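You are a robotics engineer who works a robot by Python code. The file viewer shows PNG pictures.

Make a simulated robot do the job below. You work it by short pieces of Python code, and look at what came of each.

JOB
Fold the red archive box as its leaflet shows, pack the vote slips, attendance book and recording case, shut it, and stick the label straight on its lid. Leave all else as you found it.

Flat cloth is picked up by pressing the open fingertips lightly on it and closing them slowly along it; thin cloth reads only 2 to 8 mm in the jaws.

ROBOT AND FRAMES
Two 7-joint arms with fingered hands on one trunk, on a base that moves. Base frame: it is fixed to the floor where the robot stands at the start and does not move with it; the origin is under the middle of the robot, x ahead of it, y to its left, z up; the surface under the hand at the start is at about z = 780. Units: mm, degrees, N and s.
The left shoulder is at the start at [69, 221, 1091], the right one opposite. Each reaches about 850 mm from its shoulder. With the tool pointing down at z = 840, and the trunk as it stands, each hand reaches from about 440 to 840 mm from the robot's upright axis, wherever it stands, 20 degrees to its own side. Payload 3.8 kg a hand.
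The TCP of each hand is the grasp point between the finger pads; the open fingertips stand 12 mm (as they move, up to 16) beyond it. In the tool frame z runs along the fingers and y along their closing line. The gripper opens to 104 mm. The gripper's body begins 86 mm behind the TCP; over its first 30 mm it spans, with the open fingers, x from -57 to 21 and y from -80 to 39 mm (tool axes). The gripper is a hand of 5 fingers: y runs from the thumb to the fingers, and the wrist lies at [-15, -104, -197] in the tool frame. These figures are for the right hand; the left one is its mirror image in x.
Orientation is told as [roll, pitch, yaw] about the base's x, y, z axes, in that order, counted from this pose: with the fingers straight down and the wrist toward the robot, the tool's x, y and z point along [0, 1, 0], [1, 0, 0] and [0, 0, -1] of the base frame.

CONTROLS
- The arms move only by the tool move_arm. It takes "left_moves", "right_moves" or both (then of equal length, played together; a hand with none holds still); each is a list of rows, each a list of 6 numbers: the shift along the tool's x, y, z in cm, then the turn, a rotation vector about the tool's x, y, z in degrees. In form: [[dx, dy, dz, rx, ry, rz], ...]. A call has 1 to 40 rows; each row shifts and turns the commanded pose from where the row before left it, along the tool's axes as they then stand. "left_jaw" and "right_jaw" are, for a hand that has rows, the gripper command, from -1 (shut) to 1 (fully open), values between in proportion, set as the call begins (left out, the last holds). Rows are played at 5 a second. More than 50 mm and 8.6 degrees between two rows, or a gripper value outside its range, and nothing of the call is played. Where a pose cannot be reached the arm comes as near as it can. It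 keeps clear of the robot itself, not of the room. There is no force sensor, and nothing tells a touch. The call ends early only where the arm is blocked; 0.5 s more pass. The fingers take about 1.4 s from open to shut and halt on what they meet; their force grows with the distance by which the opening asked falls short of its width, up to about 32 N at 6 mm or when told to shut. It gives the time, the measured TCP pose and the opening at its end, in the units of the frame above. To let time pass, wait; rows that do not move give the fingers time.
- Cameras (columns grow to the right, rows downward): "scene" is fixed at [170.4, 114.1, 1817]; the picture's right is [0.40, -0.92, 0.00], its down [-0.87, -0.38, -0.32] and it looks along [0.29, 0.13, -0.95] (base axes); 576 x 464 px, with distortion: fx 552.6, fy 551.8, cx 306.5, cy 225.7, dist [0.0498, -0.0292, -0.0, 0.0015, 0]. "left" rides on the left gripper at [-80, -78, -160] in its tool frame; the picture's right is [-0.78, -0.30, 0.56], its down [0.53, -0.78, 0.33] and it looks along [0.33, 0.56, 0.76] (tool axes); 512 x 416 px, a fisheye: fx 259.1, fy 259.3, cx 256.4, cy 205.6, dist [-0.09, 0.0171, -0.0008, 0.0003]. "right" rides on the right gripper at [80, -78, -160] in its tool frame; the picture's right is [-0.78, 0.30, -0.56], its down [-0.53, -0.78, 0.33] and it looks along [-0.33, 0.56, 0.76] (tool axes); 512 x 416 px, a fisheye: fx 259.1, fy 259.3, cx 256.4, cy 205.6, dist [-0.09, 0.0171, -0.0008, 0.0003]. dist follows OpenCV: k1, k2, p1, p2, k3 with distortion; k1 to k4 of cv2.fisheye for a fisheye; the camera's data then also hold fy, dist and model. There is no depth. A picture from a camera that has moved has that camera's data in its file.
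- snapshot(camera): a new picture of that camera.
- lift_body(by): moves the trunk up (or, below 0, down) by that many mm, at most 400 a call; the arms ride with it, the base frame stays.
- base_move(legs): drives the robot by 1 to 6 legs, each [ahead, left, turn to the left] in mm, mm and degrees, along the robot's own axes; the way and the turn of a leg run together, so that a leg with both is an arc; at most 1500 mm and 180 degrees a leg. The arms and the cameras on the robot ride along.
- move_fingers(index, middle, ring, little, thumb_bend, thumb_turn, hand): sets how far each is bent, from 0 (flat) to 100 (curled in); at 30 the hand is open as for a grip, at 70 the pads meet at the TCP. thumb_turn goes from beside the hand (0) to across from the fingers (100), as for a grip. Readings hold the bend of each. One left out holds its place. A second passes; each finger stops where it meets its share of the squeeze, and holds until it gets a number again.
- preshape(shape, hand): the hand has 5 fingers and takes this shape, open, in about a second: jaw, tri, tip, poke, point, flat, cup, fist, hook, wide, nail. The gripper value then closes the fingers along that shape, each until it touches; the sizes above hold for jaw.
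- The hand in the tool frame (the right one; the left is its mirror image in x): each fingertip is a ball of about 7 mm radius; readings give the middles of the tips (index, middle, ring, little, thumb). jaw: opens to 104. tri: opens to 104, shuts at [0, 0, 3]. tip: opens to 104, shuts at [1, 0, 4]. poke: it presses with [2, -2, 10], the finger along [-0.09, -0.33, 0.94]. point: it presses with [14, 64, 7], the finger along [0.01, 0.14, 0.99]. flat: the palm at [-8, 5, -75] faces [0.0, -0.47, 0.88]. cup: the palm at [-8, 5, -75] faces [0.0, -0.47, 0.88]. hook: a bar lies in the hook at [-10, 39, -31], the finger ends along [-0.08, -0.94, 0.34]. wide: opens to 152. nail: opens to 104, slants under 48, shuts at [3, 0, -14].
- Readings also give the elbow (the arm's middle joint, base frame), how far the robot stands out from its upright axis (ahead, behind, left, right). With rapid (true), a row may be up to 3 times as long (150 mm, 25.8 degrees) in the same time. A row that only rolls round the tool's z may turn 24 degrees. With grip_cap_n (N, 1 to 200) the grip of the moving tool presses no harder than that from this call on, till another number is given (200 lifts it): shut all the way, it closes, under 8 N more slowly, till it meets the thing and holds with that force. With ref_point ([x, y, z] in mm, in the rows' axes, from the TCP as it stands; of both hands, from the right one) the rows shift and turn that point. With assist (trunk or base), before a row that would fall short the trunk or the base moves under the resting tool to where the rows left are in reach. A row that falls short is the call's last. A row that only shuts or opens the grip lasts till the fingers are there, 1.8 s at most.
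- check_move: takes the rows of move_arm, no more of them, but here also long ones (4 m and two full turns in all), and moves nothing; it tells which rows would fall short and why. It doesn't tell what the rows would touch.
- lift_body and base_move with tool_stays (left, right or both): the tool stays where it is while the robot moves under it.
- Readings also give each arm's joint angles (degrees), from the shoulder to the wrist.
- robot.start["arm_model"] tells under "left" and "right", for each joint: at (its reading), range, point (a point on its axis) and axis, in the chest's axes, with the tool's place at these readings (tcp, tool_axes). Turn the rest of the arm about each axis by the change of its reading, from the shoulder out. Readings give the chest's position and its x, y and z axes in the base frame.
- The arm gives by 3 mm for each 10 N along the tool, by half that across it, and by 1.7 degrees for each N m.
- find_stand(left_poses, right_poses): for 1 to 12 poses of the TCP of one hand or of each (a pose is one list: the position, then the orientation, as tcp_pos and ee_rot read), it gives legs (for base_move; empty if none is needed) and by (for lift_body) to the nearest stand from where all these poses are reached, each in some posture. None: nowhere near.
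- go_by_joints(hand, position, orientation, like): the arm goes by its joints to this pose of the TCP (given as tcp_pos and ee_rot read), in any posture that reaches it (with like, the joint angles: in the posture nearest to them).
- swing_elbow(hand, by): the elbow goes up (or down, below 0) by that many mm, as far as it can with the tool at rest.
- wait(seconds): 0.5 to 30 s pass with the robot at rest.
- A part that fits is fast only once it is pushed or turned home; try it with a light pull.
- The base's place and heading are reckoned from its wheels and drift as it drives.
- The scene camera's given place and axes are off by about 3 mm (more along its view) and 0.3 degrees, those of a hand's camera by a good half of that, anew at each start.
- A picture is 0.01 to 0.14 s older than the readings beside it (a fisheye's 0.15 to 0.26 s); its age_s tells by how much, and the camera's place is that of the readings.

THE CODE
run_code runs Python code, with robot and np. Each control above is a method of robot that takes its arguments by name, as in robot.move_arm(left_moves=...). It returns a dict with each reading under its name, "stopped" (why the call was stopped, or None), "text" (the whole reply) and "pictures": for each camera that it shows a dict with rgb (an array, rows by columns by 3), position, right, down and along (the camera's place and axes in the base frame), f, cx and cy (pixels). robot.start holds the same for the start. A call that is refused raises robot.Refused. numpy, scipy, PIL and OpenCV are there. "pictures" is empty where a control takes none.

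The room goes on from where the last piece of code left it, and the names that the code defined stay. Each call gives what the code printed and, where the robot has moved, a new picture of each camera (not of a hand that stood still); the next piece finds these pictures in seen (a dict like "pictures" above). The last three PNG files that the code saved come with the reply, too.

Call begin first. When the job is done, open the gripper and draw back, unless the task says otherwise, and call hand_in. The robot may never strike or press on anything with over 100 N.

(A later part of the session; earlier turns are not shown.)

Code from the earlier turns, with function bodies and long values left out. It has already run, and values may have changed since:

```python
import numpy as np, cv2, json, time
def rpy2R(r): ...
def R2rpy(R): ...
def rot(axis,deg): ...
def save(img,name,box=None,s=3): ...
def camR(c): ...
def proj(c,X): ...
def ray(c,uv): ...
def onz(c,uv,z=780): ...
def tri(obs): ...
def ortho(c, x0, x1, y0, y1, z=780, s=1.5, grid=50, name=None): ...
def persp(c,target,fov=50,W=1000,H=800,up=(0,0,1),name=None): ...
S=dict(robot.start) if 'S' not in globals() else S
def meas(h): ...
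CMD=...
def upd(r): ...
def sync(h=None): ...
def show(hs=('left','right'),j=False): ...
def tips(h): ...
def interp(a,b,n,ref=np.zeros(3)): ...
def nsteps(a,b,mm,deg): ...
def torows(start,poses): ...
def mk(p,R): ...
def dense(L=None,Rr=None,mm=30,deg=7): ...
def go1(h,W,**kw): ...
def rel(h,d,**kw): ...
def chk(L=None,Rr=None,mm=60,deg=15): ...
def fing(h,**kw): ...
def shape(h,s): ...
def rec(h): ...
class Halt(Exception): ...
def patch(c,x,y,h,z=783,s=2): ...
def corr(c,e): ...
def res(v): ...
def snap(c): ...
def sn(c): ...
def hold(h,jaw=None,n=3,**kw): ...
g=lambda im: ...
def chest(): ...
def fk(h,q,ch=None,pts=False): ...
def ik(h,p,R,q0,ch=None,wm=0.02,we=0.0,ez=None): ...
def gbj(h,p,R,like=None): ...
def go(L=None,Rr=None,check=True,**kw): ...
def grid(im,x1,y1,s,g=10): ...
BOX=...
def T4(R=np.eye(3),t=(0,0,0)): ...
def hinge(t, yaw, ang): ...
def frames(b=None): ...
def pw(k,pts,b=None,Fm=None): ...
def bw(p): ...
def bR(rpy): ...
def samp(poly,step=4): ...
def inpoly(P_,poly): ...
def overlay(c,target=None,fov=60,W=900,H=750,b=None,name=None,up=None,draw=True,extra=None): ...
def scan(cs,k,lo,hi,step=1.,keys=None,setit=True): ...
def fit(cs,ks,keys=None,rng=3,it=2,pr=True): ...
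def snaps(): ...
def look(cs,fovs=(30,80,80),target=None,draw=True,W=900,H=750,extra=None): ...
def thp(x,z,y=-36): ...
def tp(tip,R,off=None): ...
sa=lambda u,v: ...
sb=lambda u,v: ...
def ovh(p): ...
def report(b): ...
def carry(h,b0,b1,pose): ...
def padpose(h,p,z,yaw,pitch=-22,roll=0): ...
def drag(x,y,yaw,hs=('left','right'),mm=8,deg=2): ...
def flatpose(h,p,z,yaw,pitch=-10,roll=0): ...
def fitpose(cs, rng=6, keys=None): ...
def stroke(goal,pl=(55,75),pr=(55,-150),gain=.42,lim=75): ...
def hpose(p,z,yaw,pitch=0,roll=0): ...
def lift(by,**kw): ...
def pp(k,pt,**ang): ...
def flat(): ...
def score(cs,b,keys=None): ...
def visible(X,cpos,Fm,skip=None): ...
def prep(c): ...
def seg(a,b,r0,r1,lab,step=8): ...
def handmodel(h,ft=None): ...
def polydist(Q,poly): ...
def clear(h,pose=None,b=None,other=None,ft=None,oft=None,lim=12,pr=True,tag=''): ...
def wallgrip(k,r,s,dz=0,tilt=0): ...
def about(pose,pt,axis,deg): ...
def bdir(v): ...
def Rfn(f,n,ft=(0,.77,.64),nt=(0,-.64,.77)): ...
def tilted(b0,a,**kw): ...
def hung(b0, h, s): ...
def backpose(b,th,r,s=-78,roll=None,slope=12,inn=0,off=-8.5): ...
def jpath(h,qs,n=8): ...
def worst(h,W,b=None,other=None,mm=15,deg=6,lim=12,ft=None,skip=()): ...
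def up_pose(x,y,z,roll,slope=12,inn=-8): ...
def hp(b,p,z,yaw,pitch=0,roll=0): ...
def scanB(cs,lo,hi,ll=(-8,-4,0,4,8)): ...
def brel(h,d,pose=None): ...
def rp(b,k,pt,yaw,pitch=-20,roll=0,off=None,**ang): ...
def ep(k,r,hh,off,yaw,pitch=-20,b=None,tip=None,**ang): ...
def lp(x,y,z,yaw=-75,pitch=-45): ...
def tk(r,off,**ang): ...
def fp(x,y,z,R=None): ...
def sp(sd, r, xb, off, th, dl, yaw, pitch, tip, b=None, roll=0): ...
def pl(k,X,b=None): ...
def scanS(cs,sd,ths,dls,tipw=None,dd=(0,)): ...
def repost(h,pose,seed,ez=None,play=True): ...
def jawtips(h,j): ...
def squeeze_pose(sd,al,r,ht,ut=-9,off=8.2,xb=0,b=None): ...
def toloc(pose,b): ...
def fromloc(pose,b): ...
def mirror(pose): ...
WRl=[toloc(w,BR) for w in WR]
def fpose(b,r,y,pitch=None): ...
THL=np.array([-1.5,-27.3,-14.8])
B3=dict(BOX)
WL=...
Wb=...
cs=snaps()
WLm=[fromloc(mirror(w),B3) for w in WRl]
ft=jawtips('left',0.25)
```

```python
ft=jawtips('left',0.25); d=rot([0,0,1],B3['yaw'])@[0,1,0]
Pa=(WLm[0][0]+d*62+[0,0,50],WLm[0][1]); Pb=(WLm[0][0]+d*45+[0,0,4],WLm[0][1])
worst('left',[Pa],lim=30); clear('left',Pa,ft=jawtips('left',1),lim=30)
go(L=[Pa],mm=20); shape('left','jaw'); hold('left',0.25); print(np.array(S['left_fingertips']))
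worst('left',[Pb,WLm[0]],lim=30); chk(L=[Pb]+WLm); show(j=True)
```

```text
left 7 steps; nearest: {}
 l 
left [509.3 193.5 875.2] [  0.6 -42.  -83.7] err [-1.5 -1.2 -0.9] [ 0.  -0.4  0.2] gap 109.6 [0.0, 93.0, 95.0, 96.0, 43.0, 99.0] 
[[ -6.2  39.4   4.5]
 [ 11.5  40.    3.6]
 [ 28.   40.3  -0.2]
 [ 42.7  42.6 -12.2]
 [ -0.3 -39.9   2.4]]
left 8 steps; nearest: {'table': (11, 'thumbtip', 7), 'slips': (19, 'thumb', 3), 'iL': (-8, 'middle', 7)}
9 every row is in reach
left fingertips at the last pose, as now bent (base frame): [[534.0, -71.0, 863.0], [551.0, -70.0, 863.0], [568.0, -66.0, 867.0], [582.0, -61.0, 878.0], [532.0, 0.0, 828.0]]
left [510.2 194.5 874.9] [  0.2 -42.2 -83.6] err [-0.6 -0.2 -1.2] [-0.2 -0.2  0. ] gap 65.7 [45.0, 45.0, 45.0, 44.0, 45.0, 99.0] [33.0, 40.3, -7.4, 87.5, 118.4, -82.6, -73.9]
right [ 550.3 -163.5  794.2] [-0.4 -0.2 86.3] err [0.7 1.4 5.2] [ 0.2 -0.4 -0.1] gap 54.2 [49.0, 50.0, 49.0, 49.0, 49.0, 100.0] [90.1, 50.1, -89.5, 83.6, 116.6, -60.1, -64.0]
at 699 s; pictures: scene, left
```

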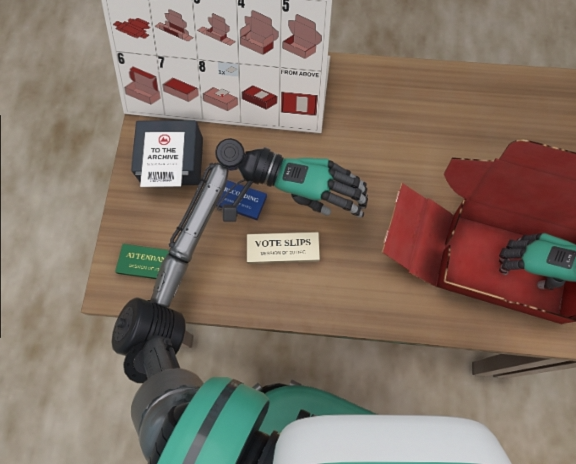

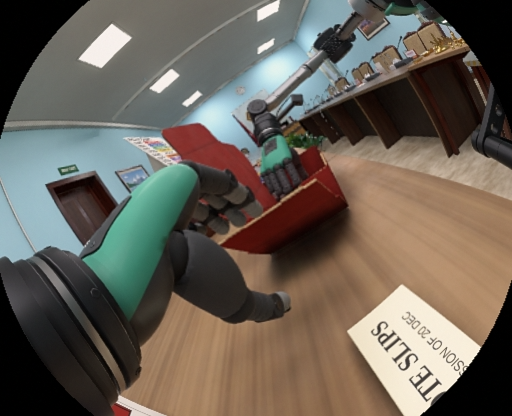

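```python
Pc=(WLm[0][0]+d*11+[0,0,-2],WLm[0][1]); clear('left',Pc,lim=20)
go(L=[Pb],mm=15); go(L=[Pc],mm=8)
go(L=WLm[1:5],mm=8,deg=3); show(j=True)
BOX.update(SL=88,rL=12,iL=12)
cs=snaps(); scanS(cs,'L',np.arange(78,94,1.),np.arange(4,22,1.)); print({k:round(BOX[k],1) for k in ('SL','rL','iL')})
look(cs,target=pw('floor',(0,117,60)),fovs=(30,80))
```

```text
l iL:middle 3,ring 4,index 9 | table:thumbtip 9,thumb 17
left [511.1 175.4 829. ] [  0.3 -42.1 -83.7] err [-1.7 -2.5 -1.1] [-0.1 -0.2 -0. ] gap 65.7 [45.0, 45.0, 45.0, 44.0, 45.0, 99.0] 
left [513.8 143.2 825. ] [  0.3 -42.1 -83.7] err [-2.8 -0.9  0.9] [-0.1 -0.2 -0. ] gap 65.7 [45.0, 45.0, 45.0, 44.0, 45.0, 99.0] 
left [532.3   5.2 888.5] [  0.  -45.3 -83.6] err [-0.  -0.7  1.5] [-0.3 -0.  -0.1] gap 65.1 [46.0, 45.0, 45.0, 44.0, 45.0, 99.0] 
left [532.3   5.2 888.5] [  0.  -45.3 -83.6] err [-0.  -0.7  1.5] [-0.3 -0.  -0.1] gap 65.1 [46.0, 45.0, 45.0, 44.0, 45.0, 99.0] [41.1, 24.0, -23.3, 91.8, 104.7, -65.1, -64.3]
right [ 550.1 -163.6  794. ] [-0.4 -0.1 86.3] err [0.5 1.3 5. ] [ 0.1 -0.4 -0.1] gap 54.2 [49.0, 49.0, 49.0, 49.0, 49.0, 100.0] [90.2, 50.2, -89.5, 83.7, 116.6, -60.2, -63.9]
[(297, 91, 11, 0), (295, 90, 12, 0), (295, 92, 10, 0), (289, 90, 13, 0)]
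{'SL': 91.0, 'rL': 11.0, 'iL': 11.0}
at 707 s; pictures: scene, left, a.png, b.png, c.png
```

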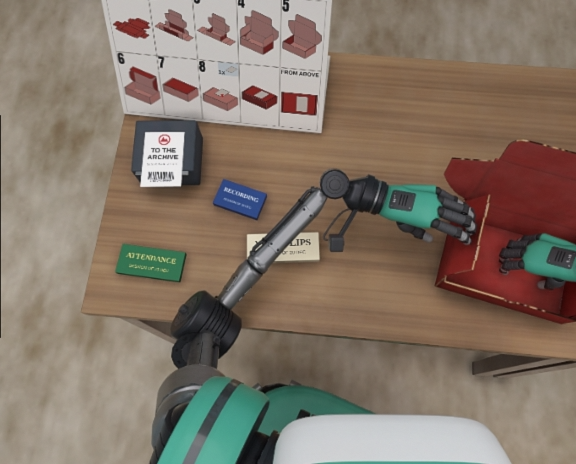

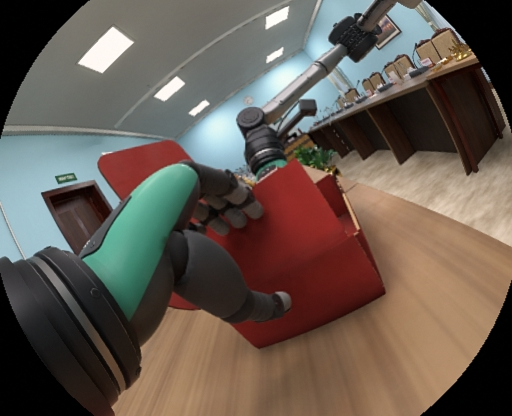

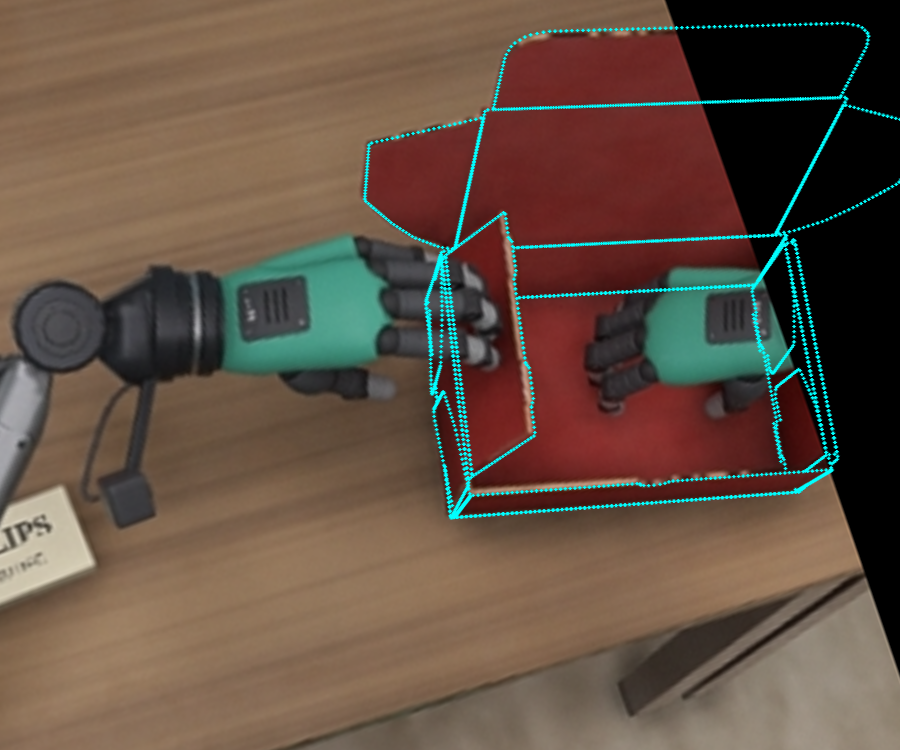

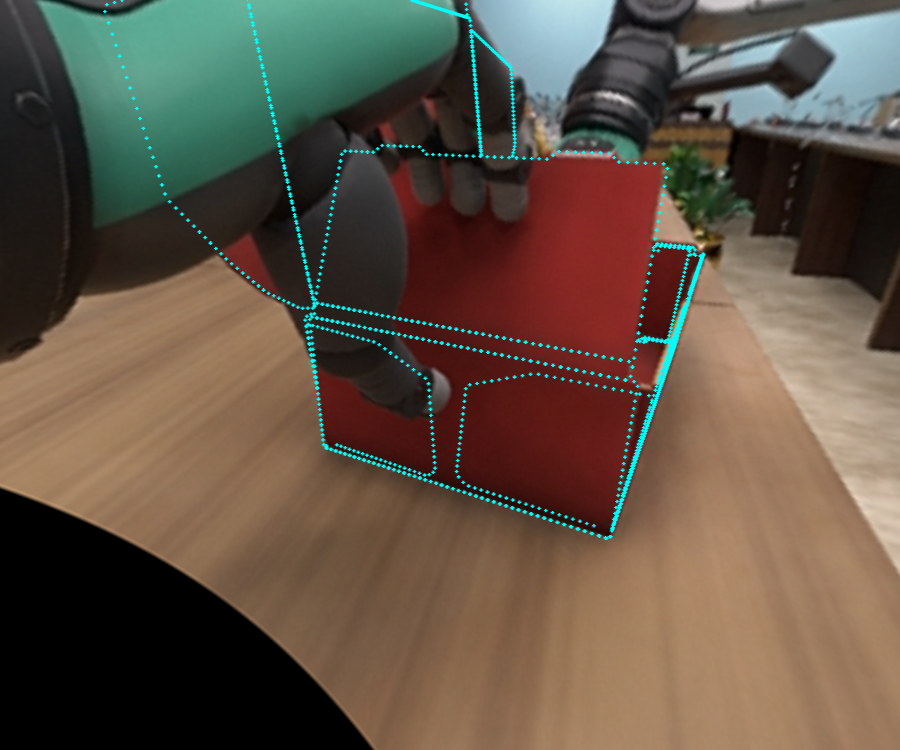

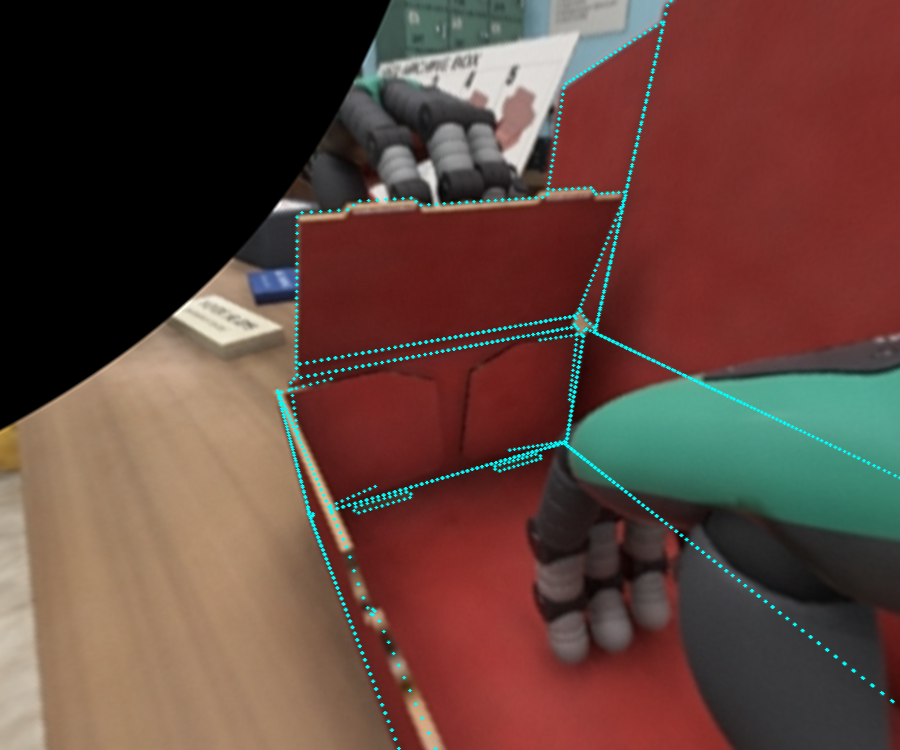

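```python
BOX.update(eFL=92,eBL=92)
go(L=WLm[5:],mm=6,deg=2); show(j=True)
BOX.update(SL=90,rL=47,iL=47)
cs=snaps(); fit(cs,['x','y','yaw'],keys=['floor','F','B','lid','wL','SR']); print(pl('floor',tips('left')))
look(cs,target=pw('floor',(0,90,60)),fovs=(25,70))
```

```text
left [535.2 -33.9 850.4] [  0.3 -27.4 -83.5] err [-1.6 -1.1  1.2] [-0.4 -0.3  0.1] gap 65.3 [45.0, 46.0, 45.0, 44.0, 45.0, 99.0] 
left [535.2 -33.9 850.4] [  0.3 -27.4 -83.5] err [-1.6 -1.1  1.2] [-0.4 -0.3  0.1] gap 65.3 [45.0, 46.0, 45.0, 44.0, 45.0, 99.0] [50.5, 22.6, -36.0, 90.5, 87.9, -64.8, -50.8]
right [ 550.4 -164.   793.9] [-0.4 -0.2 86.2] err [0.8 0.9 4.9] [ 0.2 -0.4 -0.2] gap 54.2 [49.0, 49.0, 49.0, 49.0, 50.0, 100.0] [90.1, 50.2, -89.5, 83.7, 116.6, -60.2, -64.0]
{'x': 556.6, 'y': -128.2, 'yaw': 6.5} 672
[[-16.   59.2  84.9]
 [  0.2  59.3  84. ]
 [ 17.5  60.5  88.6]
 [ 32.1  64.  100.3]
 [-10.9 131.5  48.4]]
at 710 s; pictures: scene, left, a.png, b.png, c.png
```

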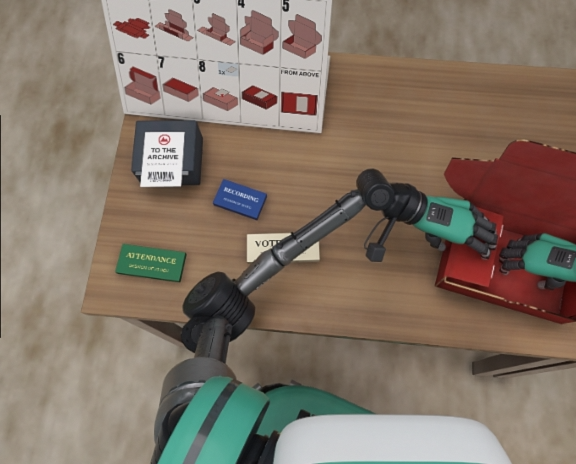

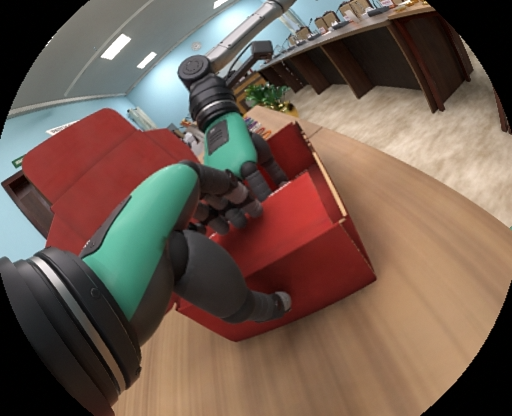

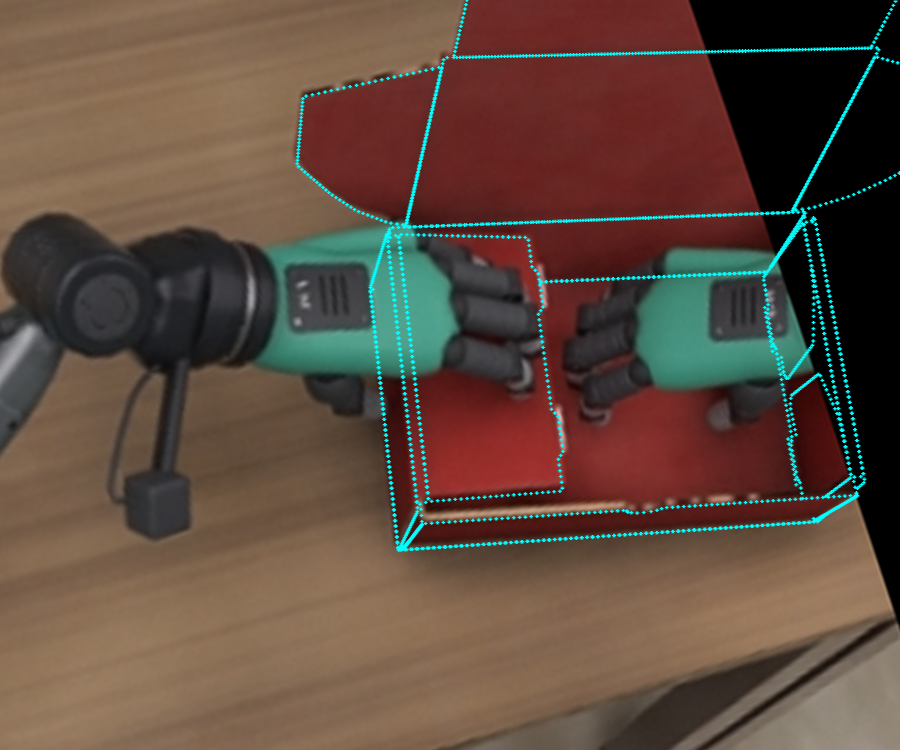

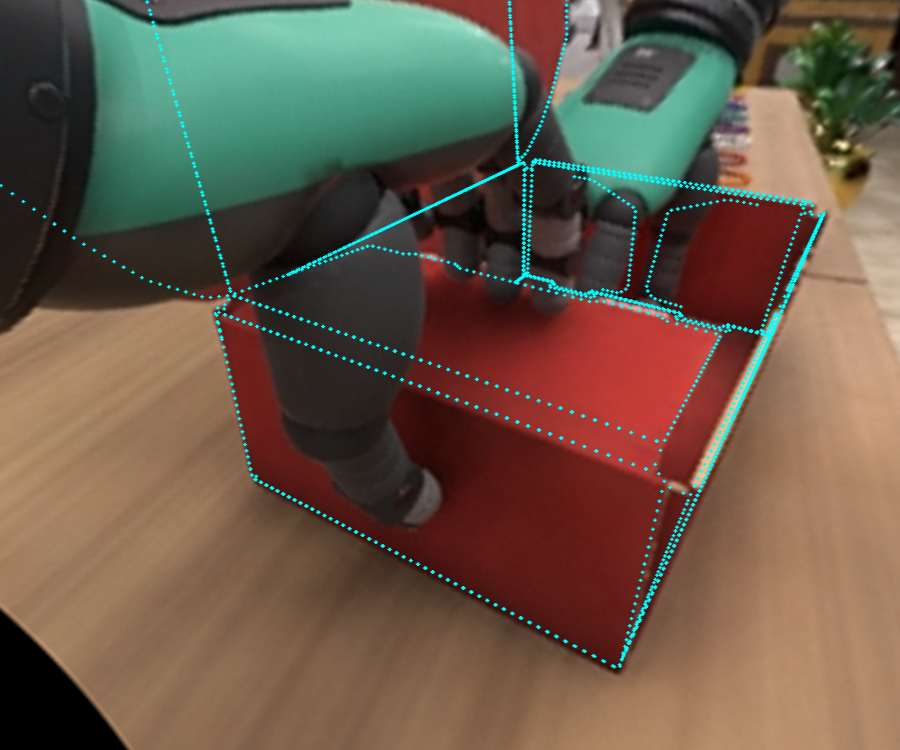

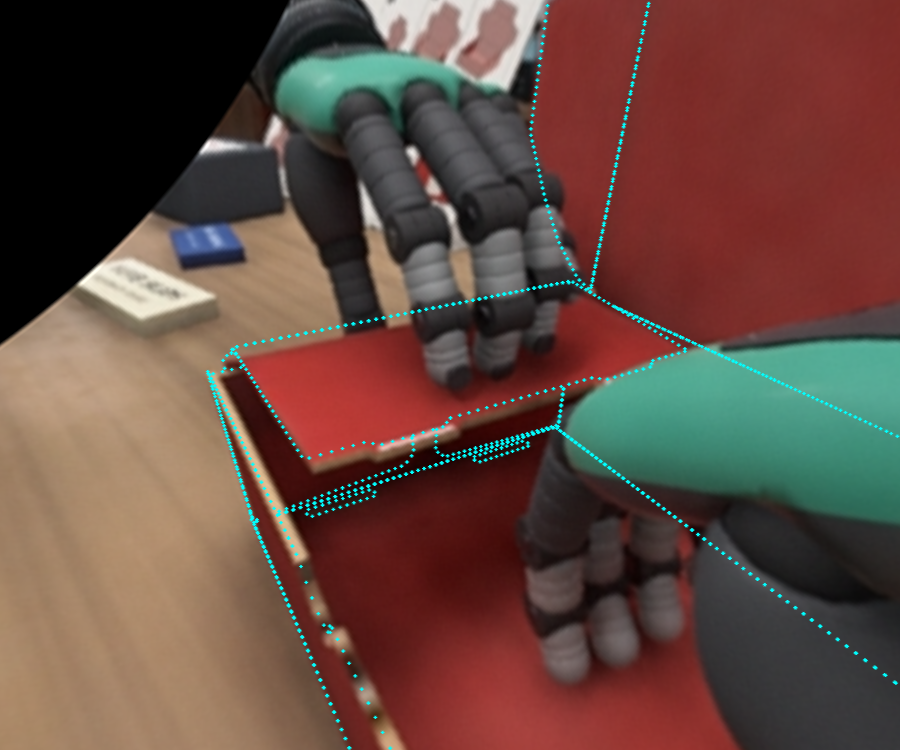

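```python
for al,r,ht,ut in [(102,50,42,-11),(110,50,40,-9.5),(118,50,41,-9),(126,50,42,-8.5),(134,50,42,-8.5),(142,49,42,-8),(150,48,40,-7.5),(158,47,37,-7.5),(166,46,35,-7.5)]:
    P_,j,gap,pitch,ft=squeeze_pose('L',al,r,ht,ut)
    go(L=[P_],lj=float(j),mm=5,deg=3,check=False,tol=11)
print(pl('floor',tips('left')))
for al,r,ht,ut in [(173,45,35,-7.5),(180,44,35,-7.5)]:
    P_,j,gap,pitch,ft=squeeze_pose('L',al,r,ht,ut)
    go(L=[(P_[0],CMD['left'][1])],lj=float(j),mm=5,deg=3,check=False,tol=11)
hold('left',-0.9); show(['left']); print(pl('floor',tips('left')))
cs=snaps()
look(cs,fovs=(20,50),target=pw('SL',(30,0)),draw=False);
```

```text
left [534.7 -36.  844.1] [  0.3 -27.4 -83.5] err [-0.  -2.3  0.6] [-0.5 -0.3  0.1] gap 62.8 [46.0, 46.0, 47.0, 47.0, 46.0, 100.0] 
left [534.2 -36.  839.5] [  0.2 -24.1 -83.4] err [-0.6 -1.6  0.6] [-0.3 -0.2  0.2] gap 54.0 [48.0, 48.0, 52.0, 52.0, 49.0, 100.0] 
left [534.2 -33.4 837.5] [  0.3 -18.1 -83.5] err [-0.6  0.9  1.7] [-0.1 -0.3  0.1] gap 47.5 [51.0, 51.0, 55.0, 54.0, 52.0, 100.0] 
left [533.3 -35.5 833.5] [  0.1 -11.9 -83.4] err [-1.4 -1.7  0.6] [-0.2 -0.1  0.1] gap 47.1 [51.0, 51.0, 55.0, 54.0, 52.0, 100.0] 
left [533.7 -33.3 829.8] [  0.2  -6.3 -83.4] err [-0.9 -0.8  0.1] [-0.3 -0.2  0.1] gap 42.4 [55.0, 53.0, 57.0, 57.0, 54.0, 100.0] 
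left [533.5 -30.1 827.6] [  0.3  -0.9 -83.4] err [-0.9  0.6  0.5] [-0.1 -0.3  0.1] gap 34.4 [58.0, 57.0, 59.0, 59.0, 57.0, 100.0] 
left [535.1 -27.9 825. ] [ -0.1   2.1 -83.4] err [1.  0.5 1.1] [-0.   0.1  0.1] gap 27.9 [63.0, 61.0, 60.0, 62.0, 61.0, 100.0] 
left [532.8 -27.6 820.6] [  0.2   2.7 -83.3] err [-1. -2.  0.] [-0.4 -0.2  0.2] gap 24.8 [63.0, 62.0, 60.0, 64.0, 62.0, 100.0] 
left [533.3 -25.7 822.3] [  0.4   4.2 -83.2] err [-0.2 -2.9  4.1] [-0.5 -0.5  0.2] gap 20.4 [64.0, 62.0, 63.0, 65.0, 63.0, 100.0] 
[[-17.8  87.9  37.2]
 [ -0.8  87.1  37.5]
 [ 16.   87.5  41.4]
 [ 30.3  87.4  52.4]
 [-10.2 118.8  39.9]]
left [533.8 -25.3 822.7] [  0.5   4.  -83.1] err [ 0.6 -5.   5.2] [-0.7 -0.6  0.3] gap 18.5 [64.0, 62.0, 63.0, 66.0, 64.0, 100.0] 
left [533.7 -24.9 822.7] [  0.5   4.  -83.4] err [ 0.8 -7.   5.7] [-0.7 -0.6  0. ] gap 18.5 [63.0, 62.0, 63.0, 66.0, 64.0, 100.0] 
left [533.7 -24.8 822.7] [  0.5   4.  -83.4] err [ 0.8 -6.9  5.7] [-0.7 -0.6  0. ] gap 18.4 [63.0, 62.0, 63.0, 66.0, 64.0, 100.0] 
[[-16.8  89.3  37.4]
 [ -0.3  87.9  38. ]
 [ 15.6  88.6  42.1]
 [ 31.2  90.   53.5]
 [-11.  117.3  40.5]]
at 720 s; pictures: scene, right, left, a.png, b.png, c.png
```

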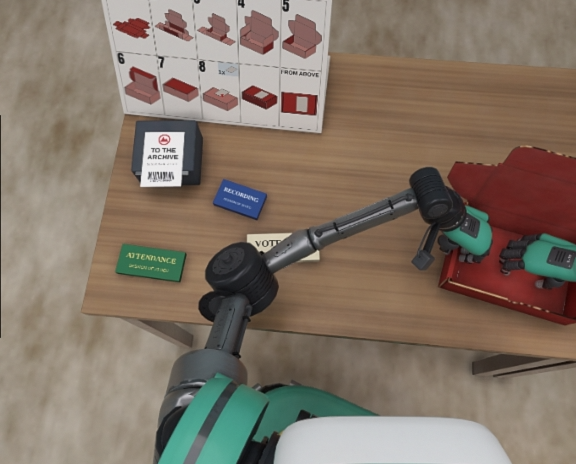

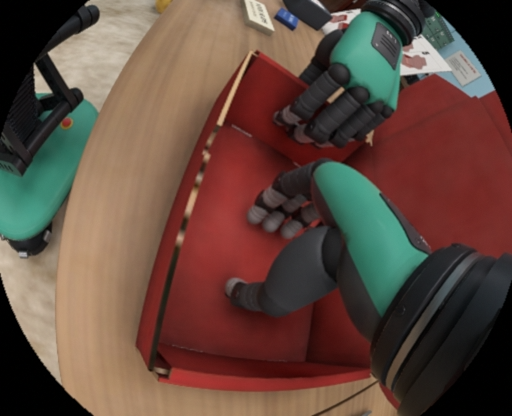

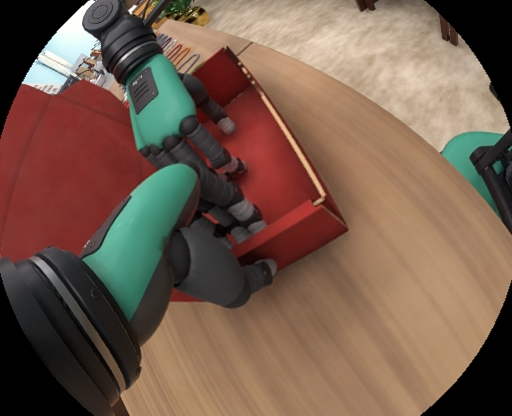

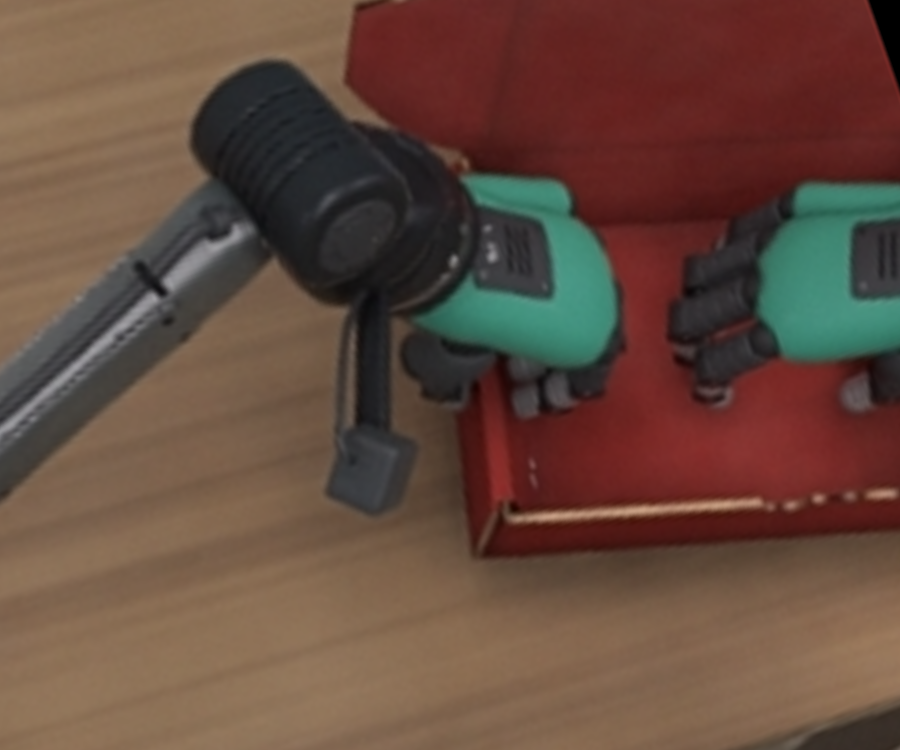

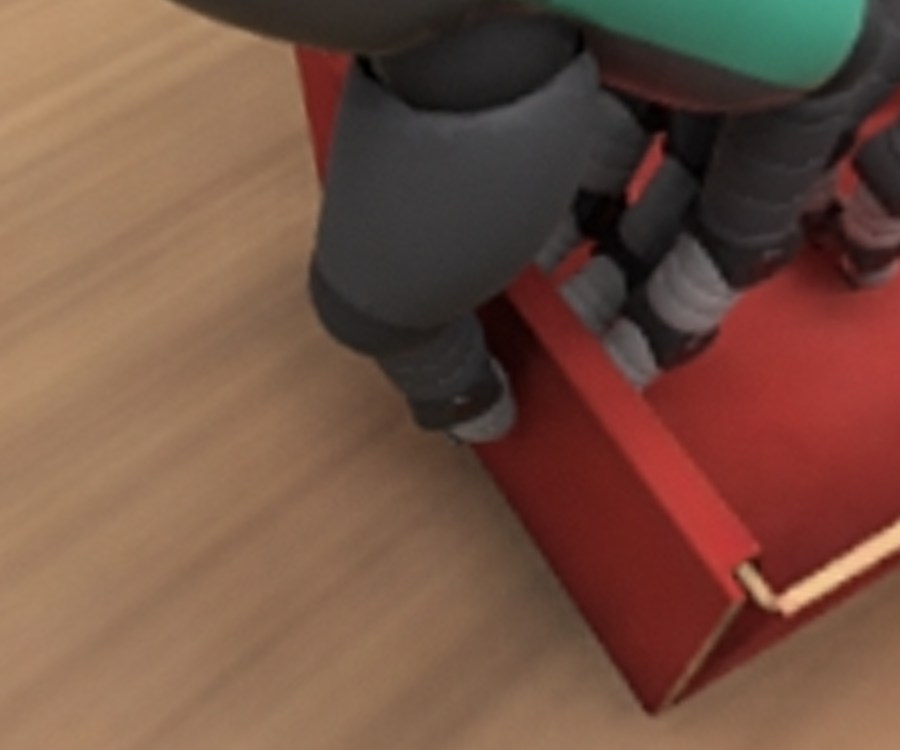

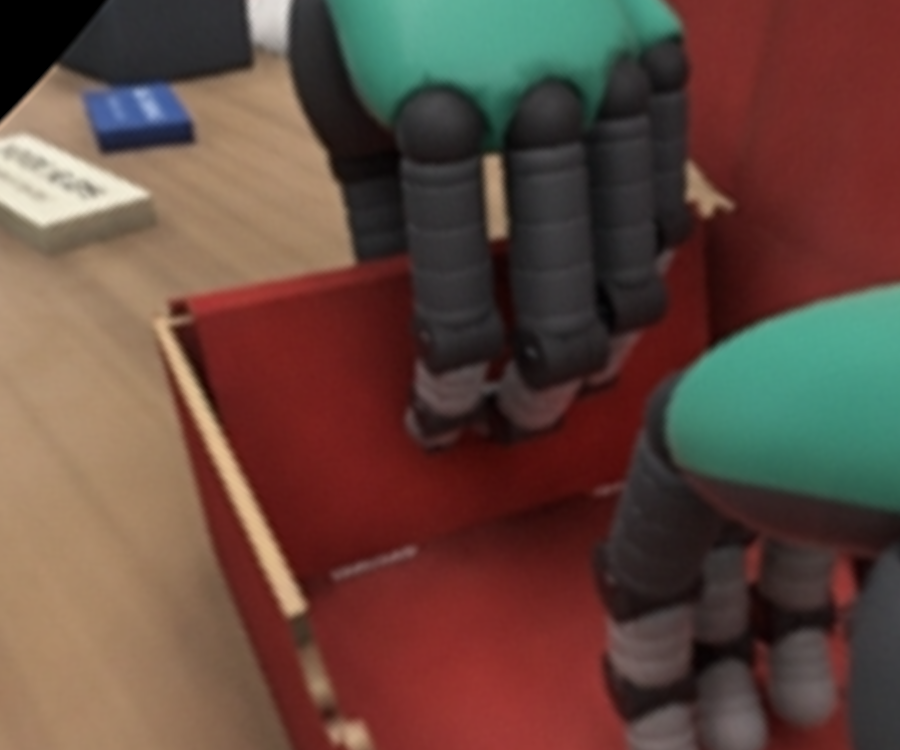

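```python
go(L=[(CMD['left'][0]+[0,0,7],CMD['left'][1])],mm=2.5,check=False,tol=12); hold('left',tol=12); show(); print(pl('floor',tips('left')))
cs=snaps(); fit(cs,['x','y','yaw'],keys=['floor','F','B','lid','wL','SR'])
look(cs,fovs=(20,50),target=pw('SL',(30,0)),draw=False);
```

```text
left [531.7 -20.4 823.7] [  0.2   4.2 -83.4] err [-1.2 -2.5 -0.3] [-0.5 -0.3  0.1] gap 17.7 [64.0, 63.0, 64.0, 66.0, 65.0, 100.0] 
left [531.7 -20.  823.6] [  0.1   4.2 -83.5] err [-1.2 -2.1 -0.4] [-0.6 -0.2 -0. ] gap 17.1 [64.0, 64.0, 64.0, 66.0, 65.0, 100.0] 
right [ 551.6 -162.3  794.5] [-0.3 -0.1 86.4] err [2.  2.6 5.5] [ 0.1 -0.3  0. ] gap 50.4 [50.0, 49.0, 49.0, 49.0, 51.0, 100.0] 
[[-18.2  94.2  38.8]
 [ -1.6  94.8  39.3]
 [ 14.6  94.   42.5]
 [ 29.8  94.9  54.1]
 [-12.  121.6  42.2]]
{'x': 556.5, 'y': -128.7, 'yaw': 6.8} 511
at 721 s; pictures: scene, left, a.png, b.png, c.png
```

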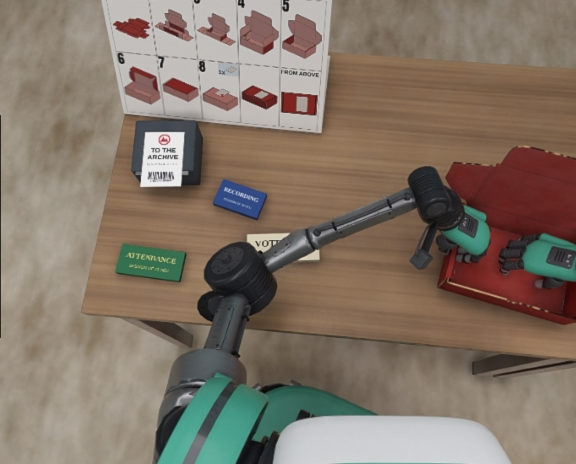

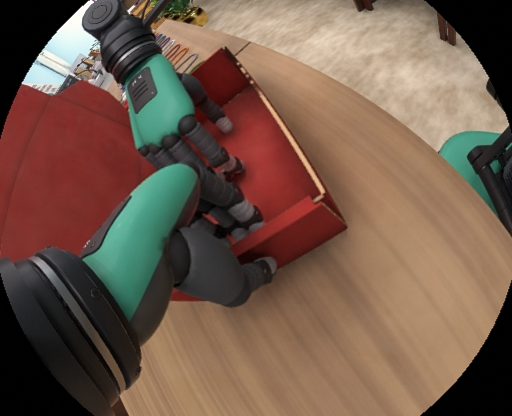

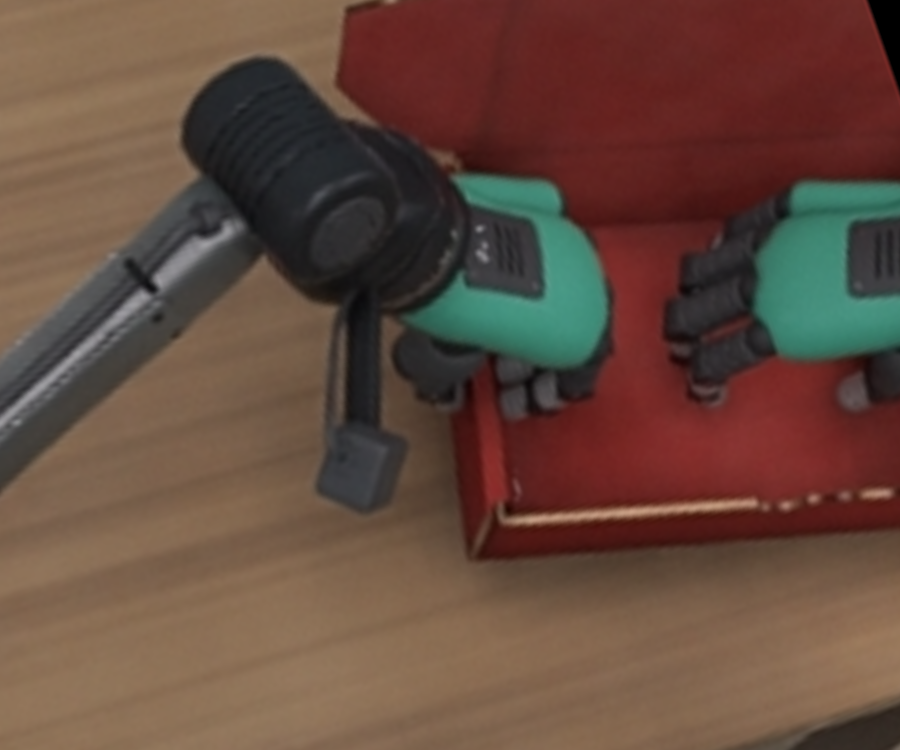

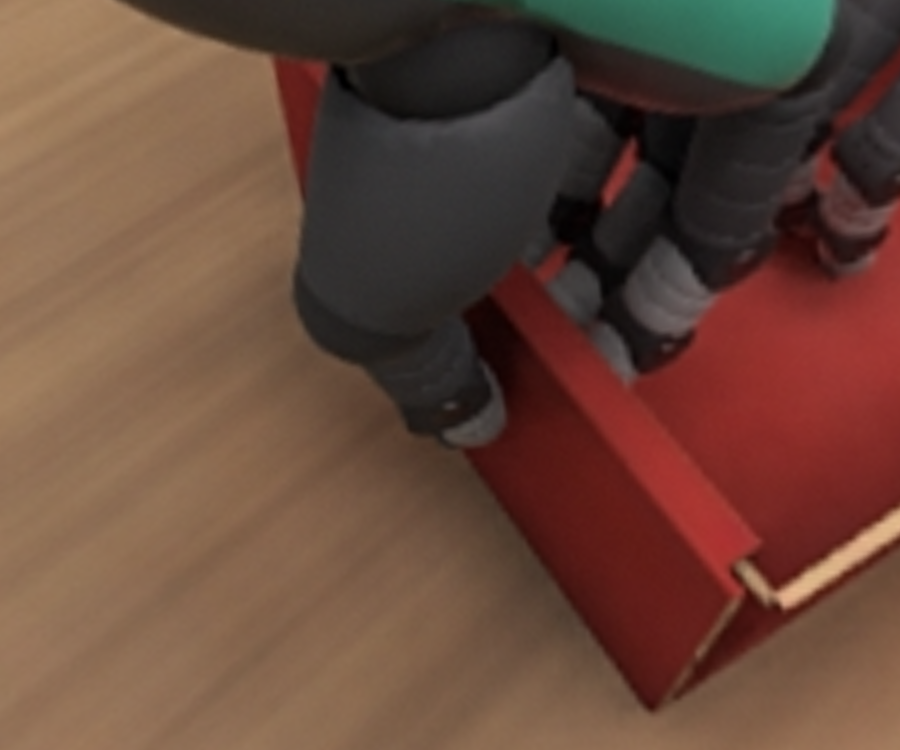

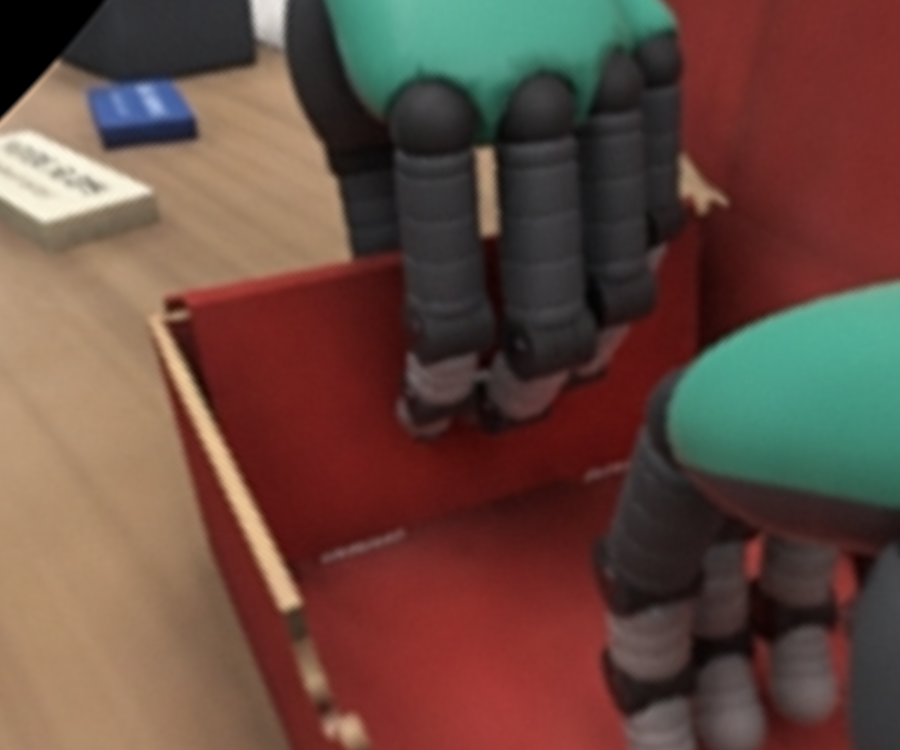

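```python
go(L=[(CMD['left'][0]+[0,0,2],CMD['left'][1])]*3,mm=2.5,check=False,tol=12,lj=-0.92,grip_cap_n=200); hold('left',tol=12); show(); print(pl('floor',tips('left')))
cs=snaps()
look(cs,fovs=(20,50),target=pw('SL',(30,0)),draw=False);
```

```text
left [532.2 -19.1 824.6] [  0.3   4.4 -83.5] err [-0.7 -1.2 -1.4] [-0.3 -0.3 -0. ] gap 9.5 [68.0, 68.0, 68.0, 68.0, 67.0, 100.0] 
left [533.3 -18.6 824.1] [  0.3   4.5 -83.5] err [ 0.4 -0.7 -1.9] [-0.2 -0.3 -0. ] gap 9.4 [68.0, 67.0, 68.0, 69.0, 67.0, 100.0] 
right [ 551.  -163.2  795.2] [-0.2  0.  86.2] err [1.4 1.7 6.2] [-0.  -0.2 -0.2] gap 50.9 [50.0, 49.0, 49.0, 49.0, 50.0, 100.0] 
[[-15.9 101.3  39.2]
 [  1.1 100.3  40. ]
 [ 18.3 101.2  43.5]
 [ 31.   99.5  54.8]
 [-11.  120.1  42.9]]
at 725 s; pictures: scene, left, a.png, b.png, c.png
```

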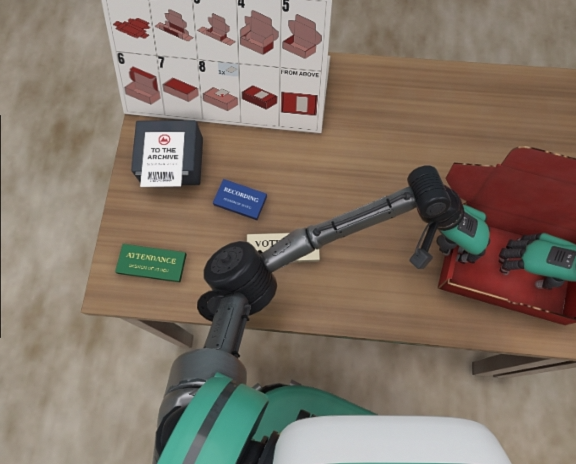

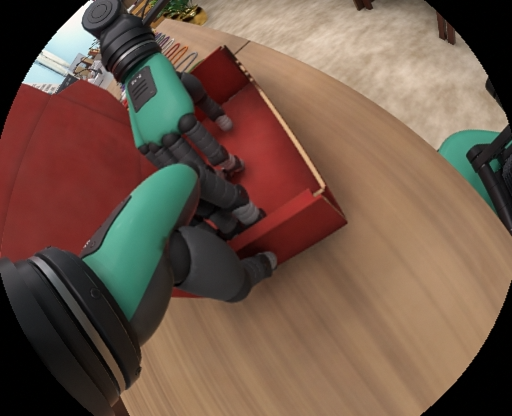

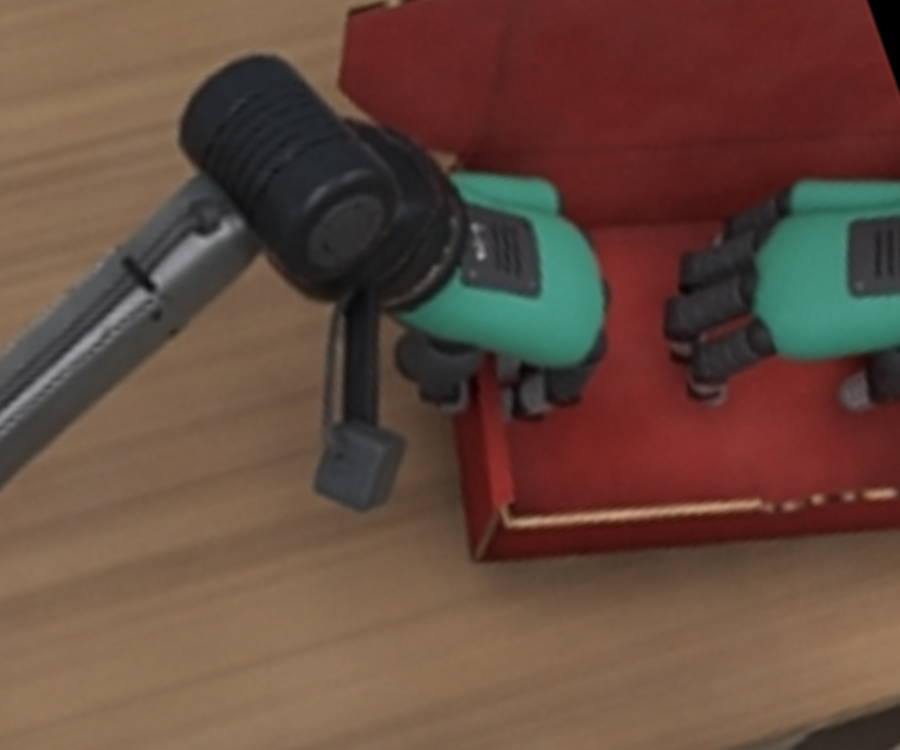

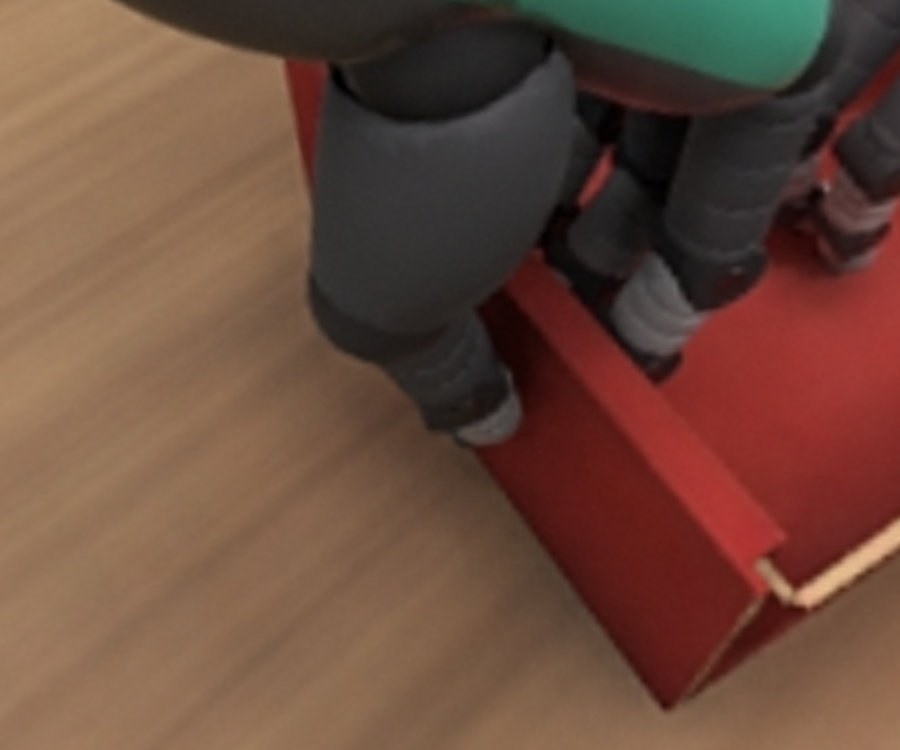

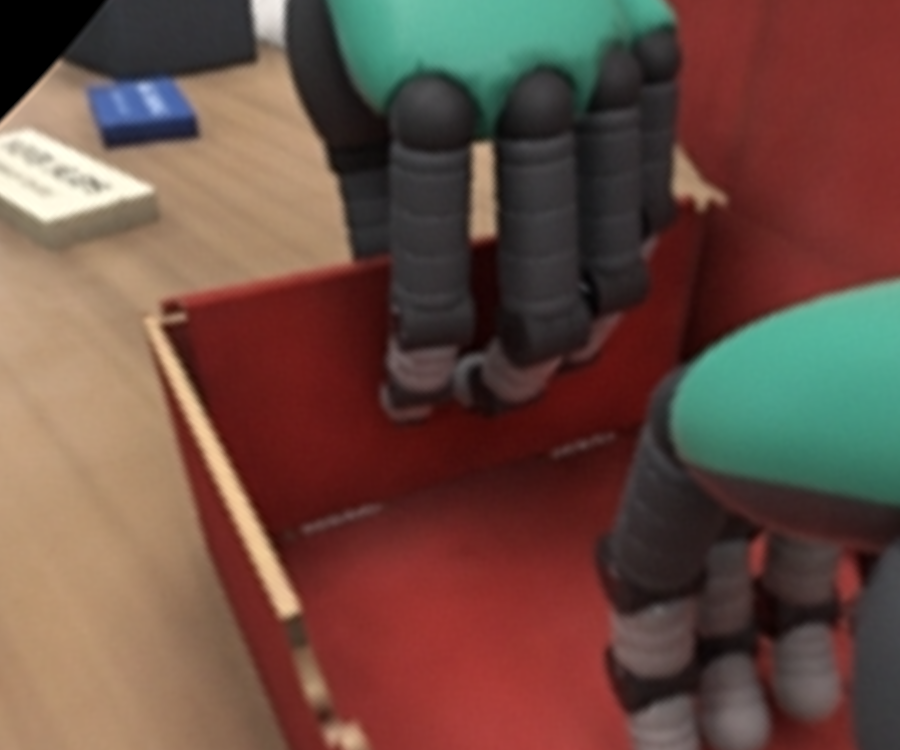

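```python
go(L=[(CMD['left'][0]+d*2.5+[0,0,-4],CMD['left'][1])],mm=2.5,check=False,tol=12); hold('left',tol=12); print(pl('floor',tips('left')))
hold('left',-0.7); hold('left',-0.3); show()
cs=snaps()
look(cs,fovs=(20,50),target=pw('SL',(30,0)),draw=False);
```

```text
left [531.  -18.6 824.3] [  0.2   4.2 -83.6] err [-1.6 -3.2  2.3] [-0.5 -0.3 -0.1] gap 7.0 [68.0, 67.0, 68.0, 70.0, 68.0, 100.0] 
[[-18.5 101.1  39.5]
 [ -1.7 100.8  38.1]
 [ 14.9 100.5  44.6]
 [ 28.3 100.3  55.1]
 [-12.2 121.3  42.9]]
left [532.5 -16.1 820.7] [  0.2   4.5 -83.3] err [-0.1 -0.7 -1.3] [-0.2 -0.2  0.2] gap 34.1 [56.0, 56.0, 56.0, 56.0, 57.0, 100.0] 
right [ 550.9 -163.2  795.2] [-0.4 -0.1 86.3] err [1.3 1.7 6.2] [ 0.1 -0.4 -0.1] gap 50.7 [50.0, 49.0, 49.0, 49.0, 50.0, 100.0]
at 730 s; pictures: scene, left, a.png, b.png, c.png
```

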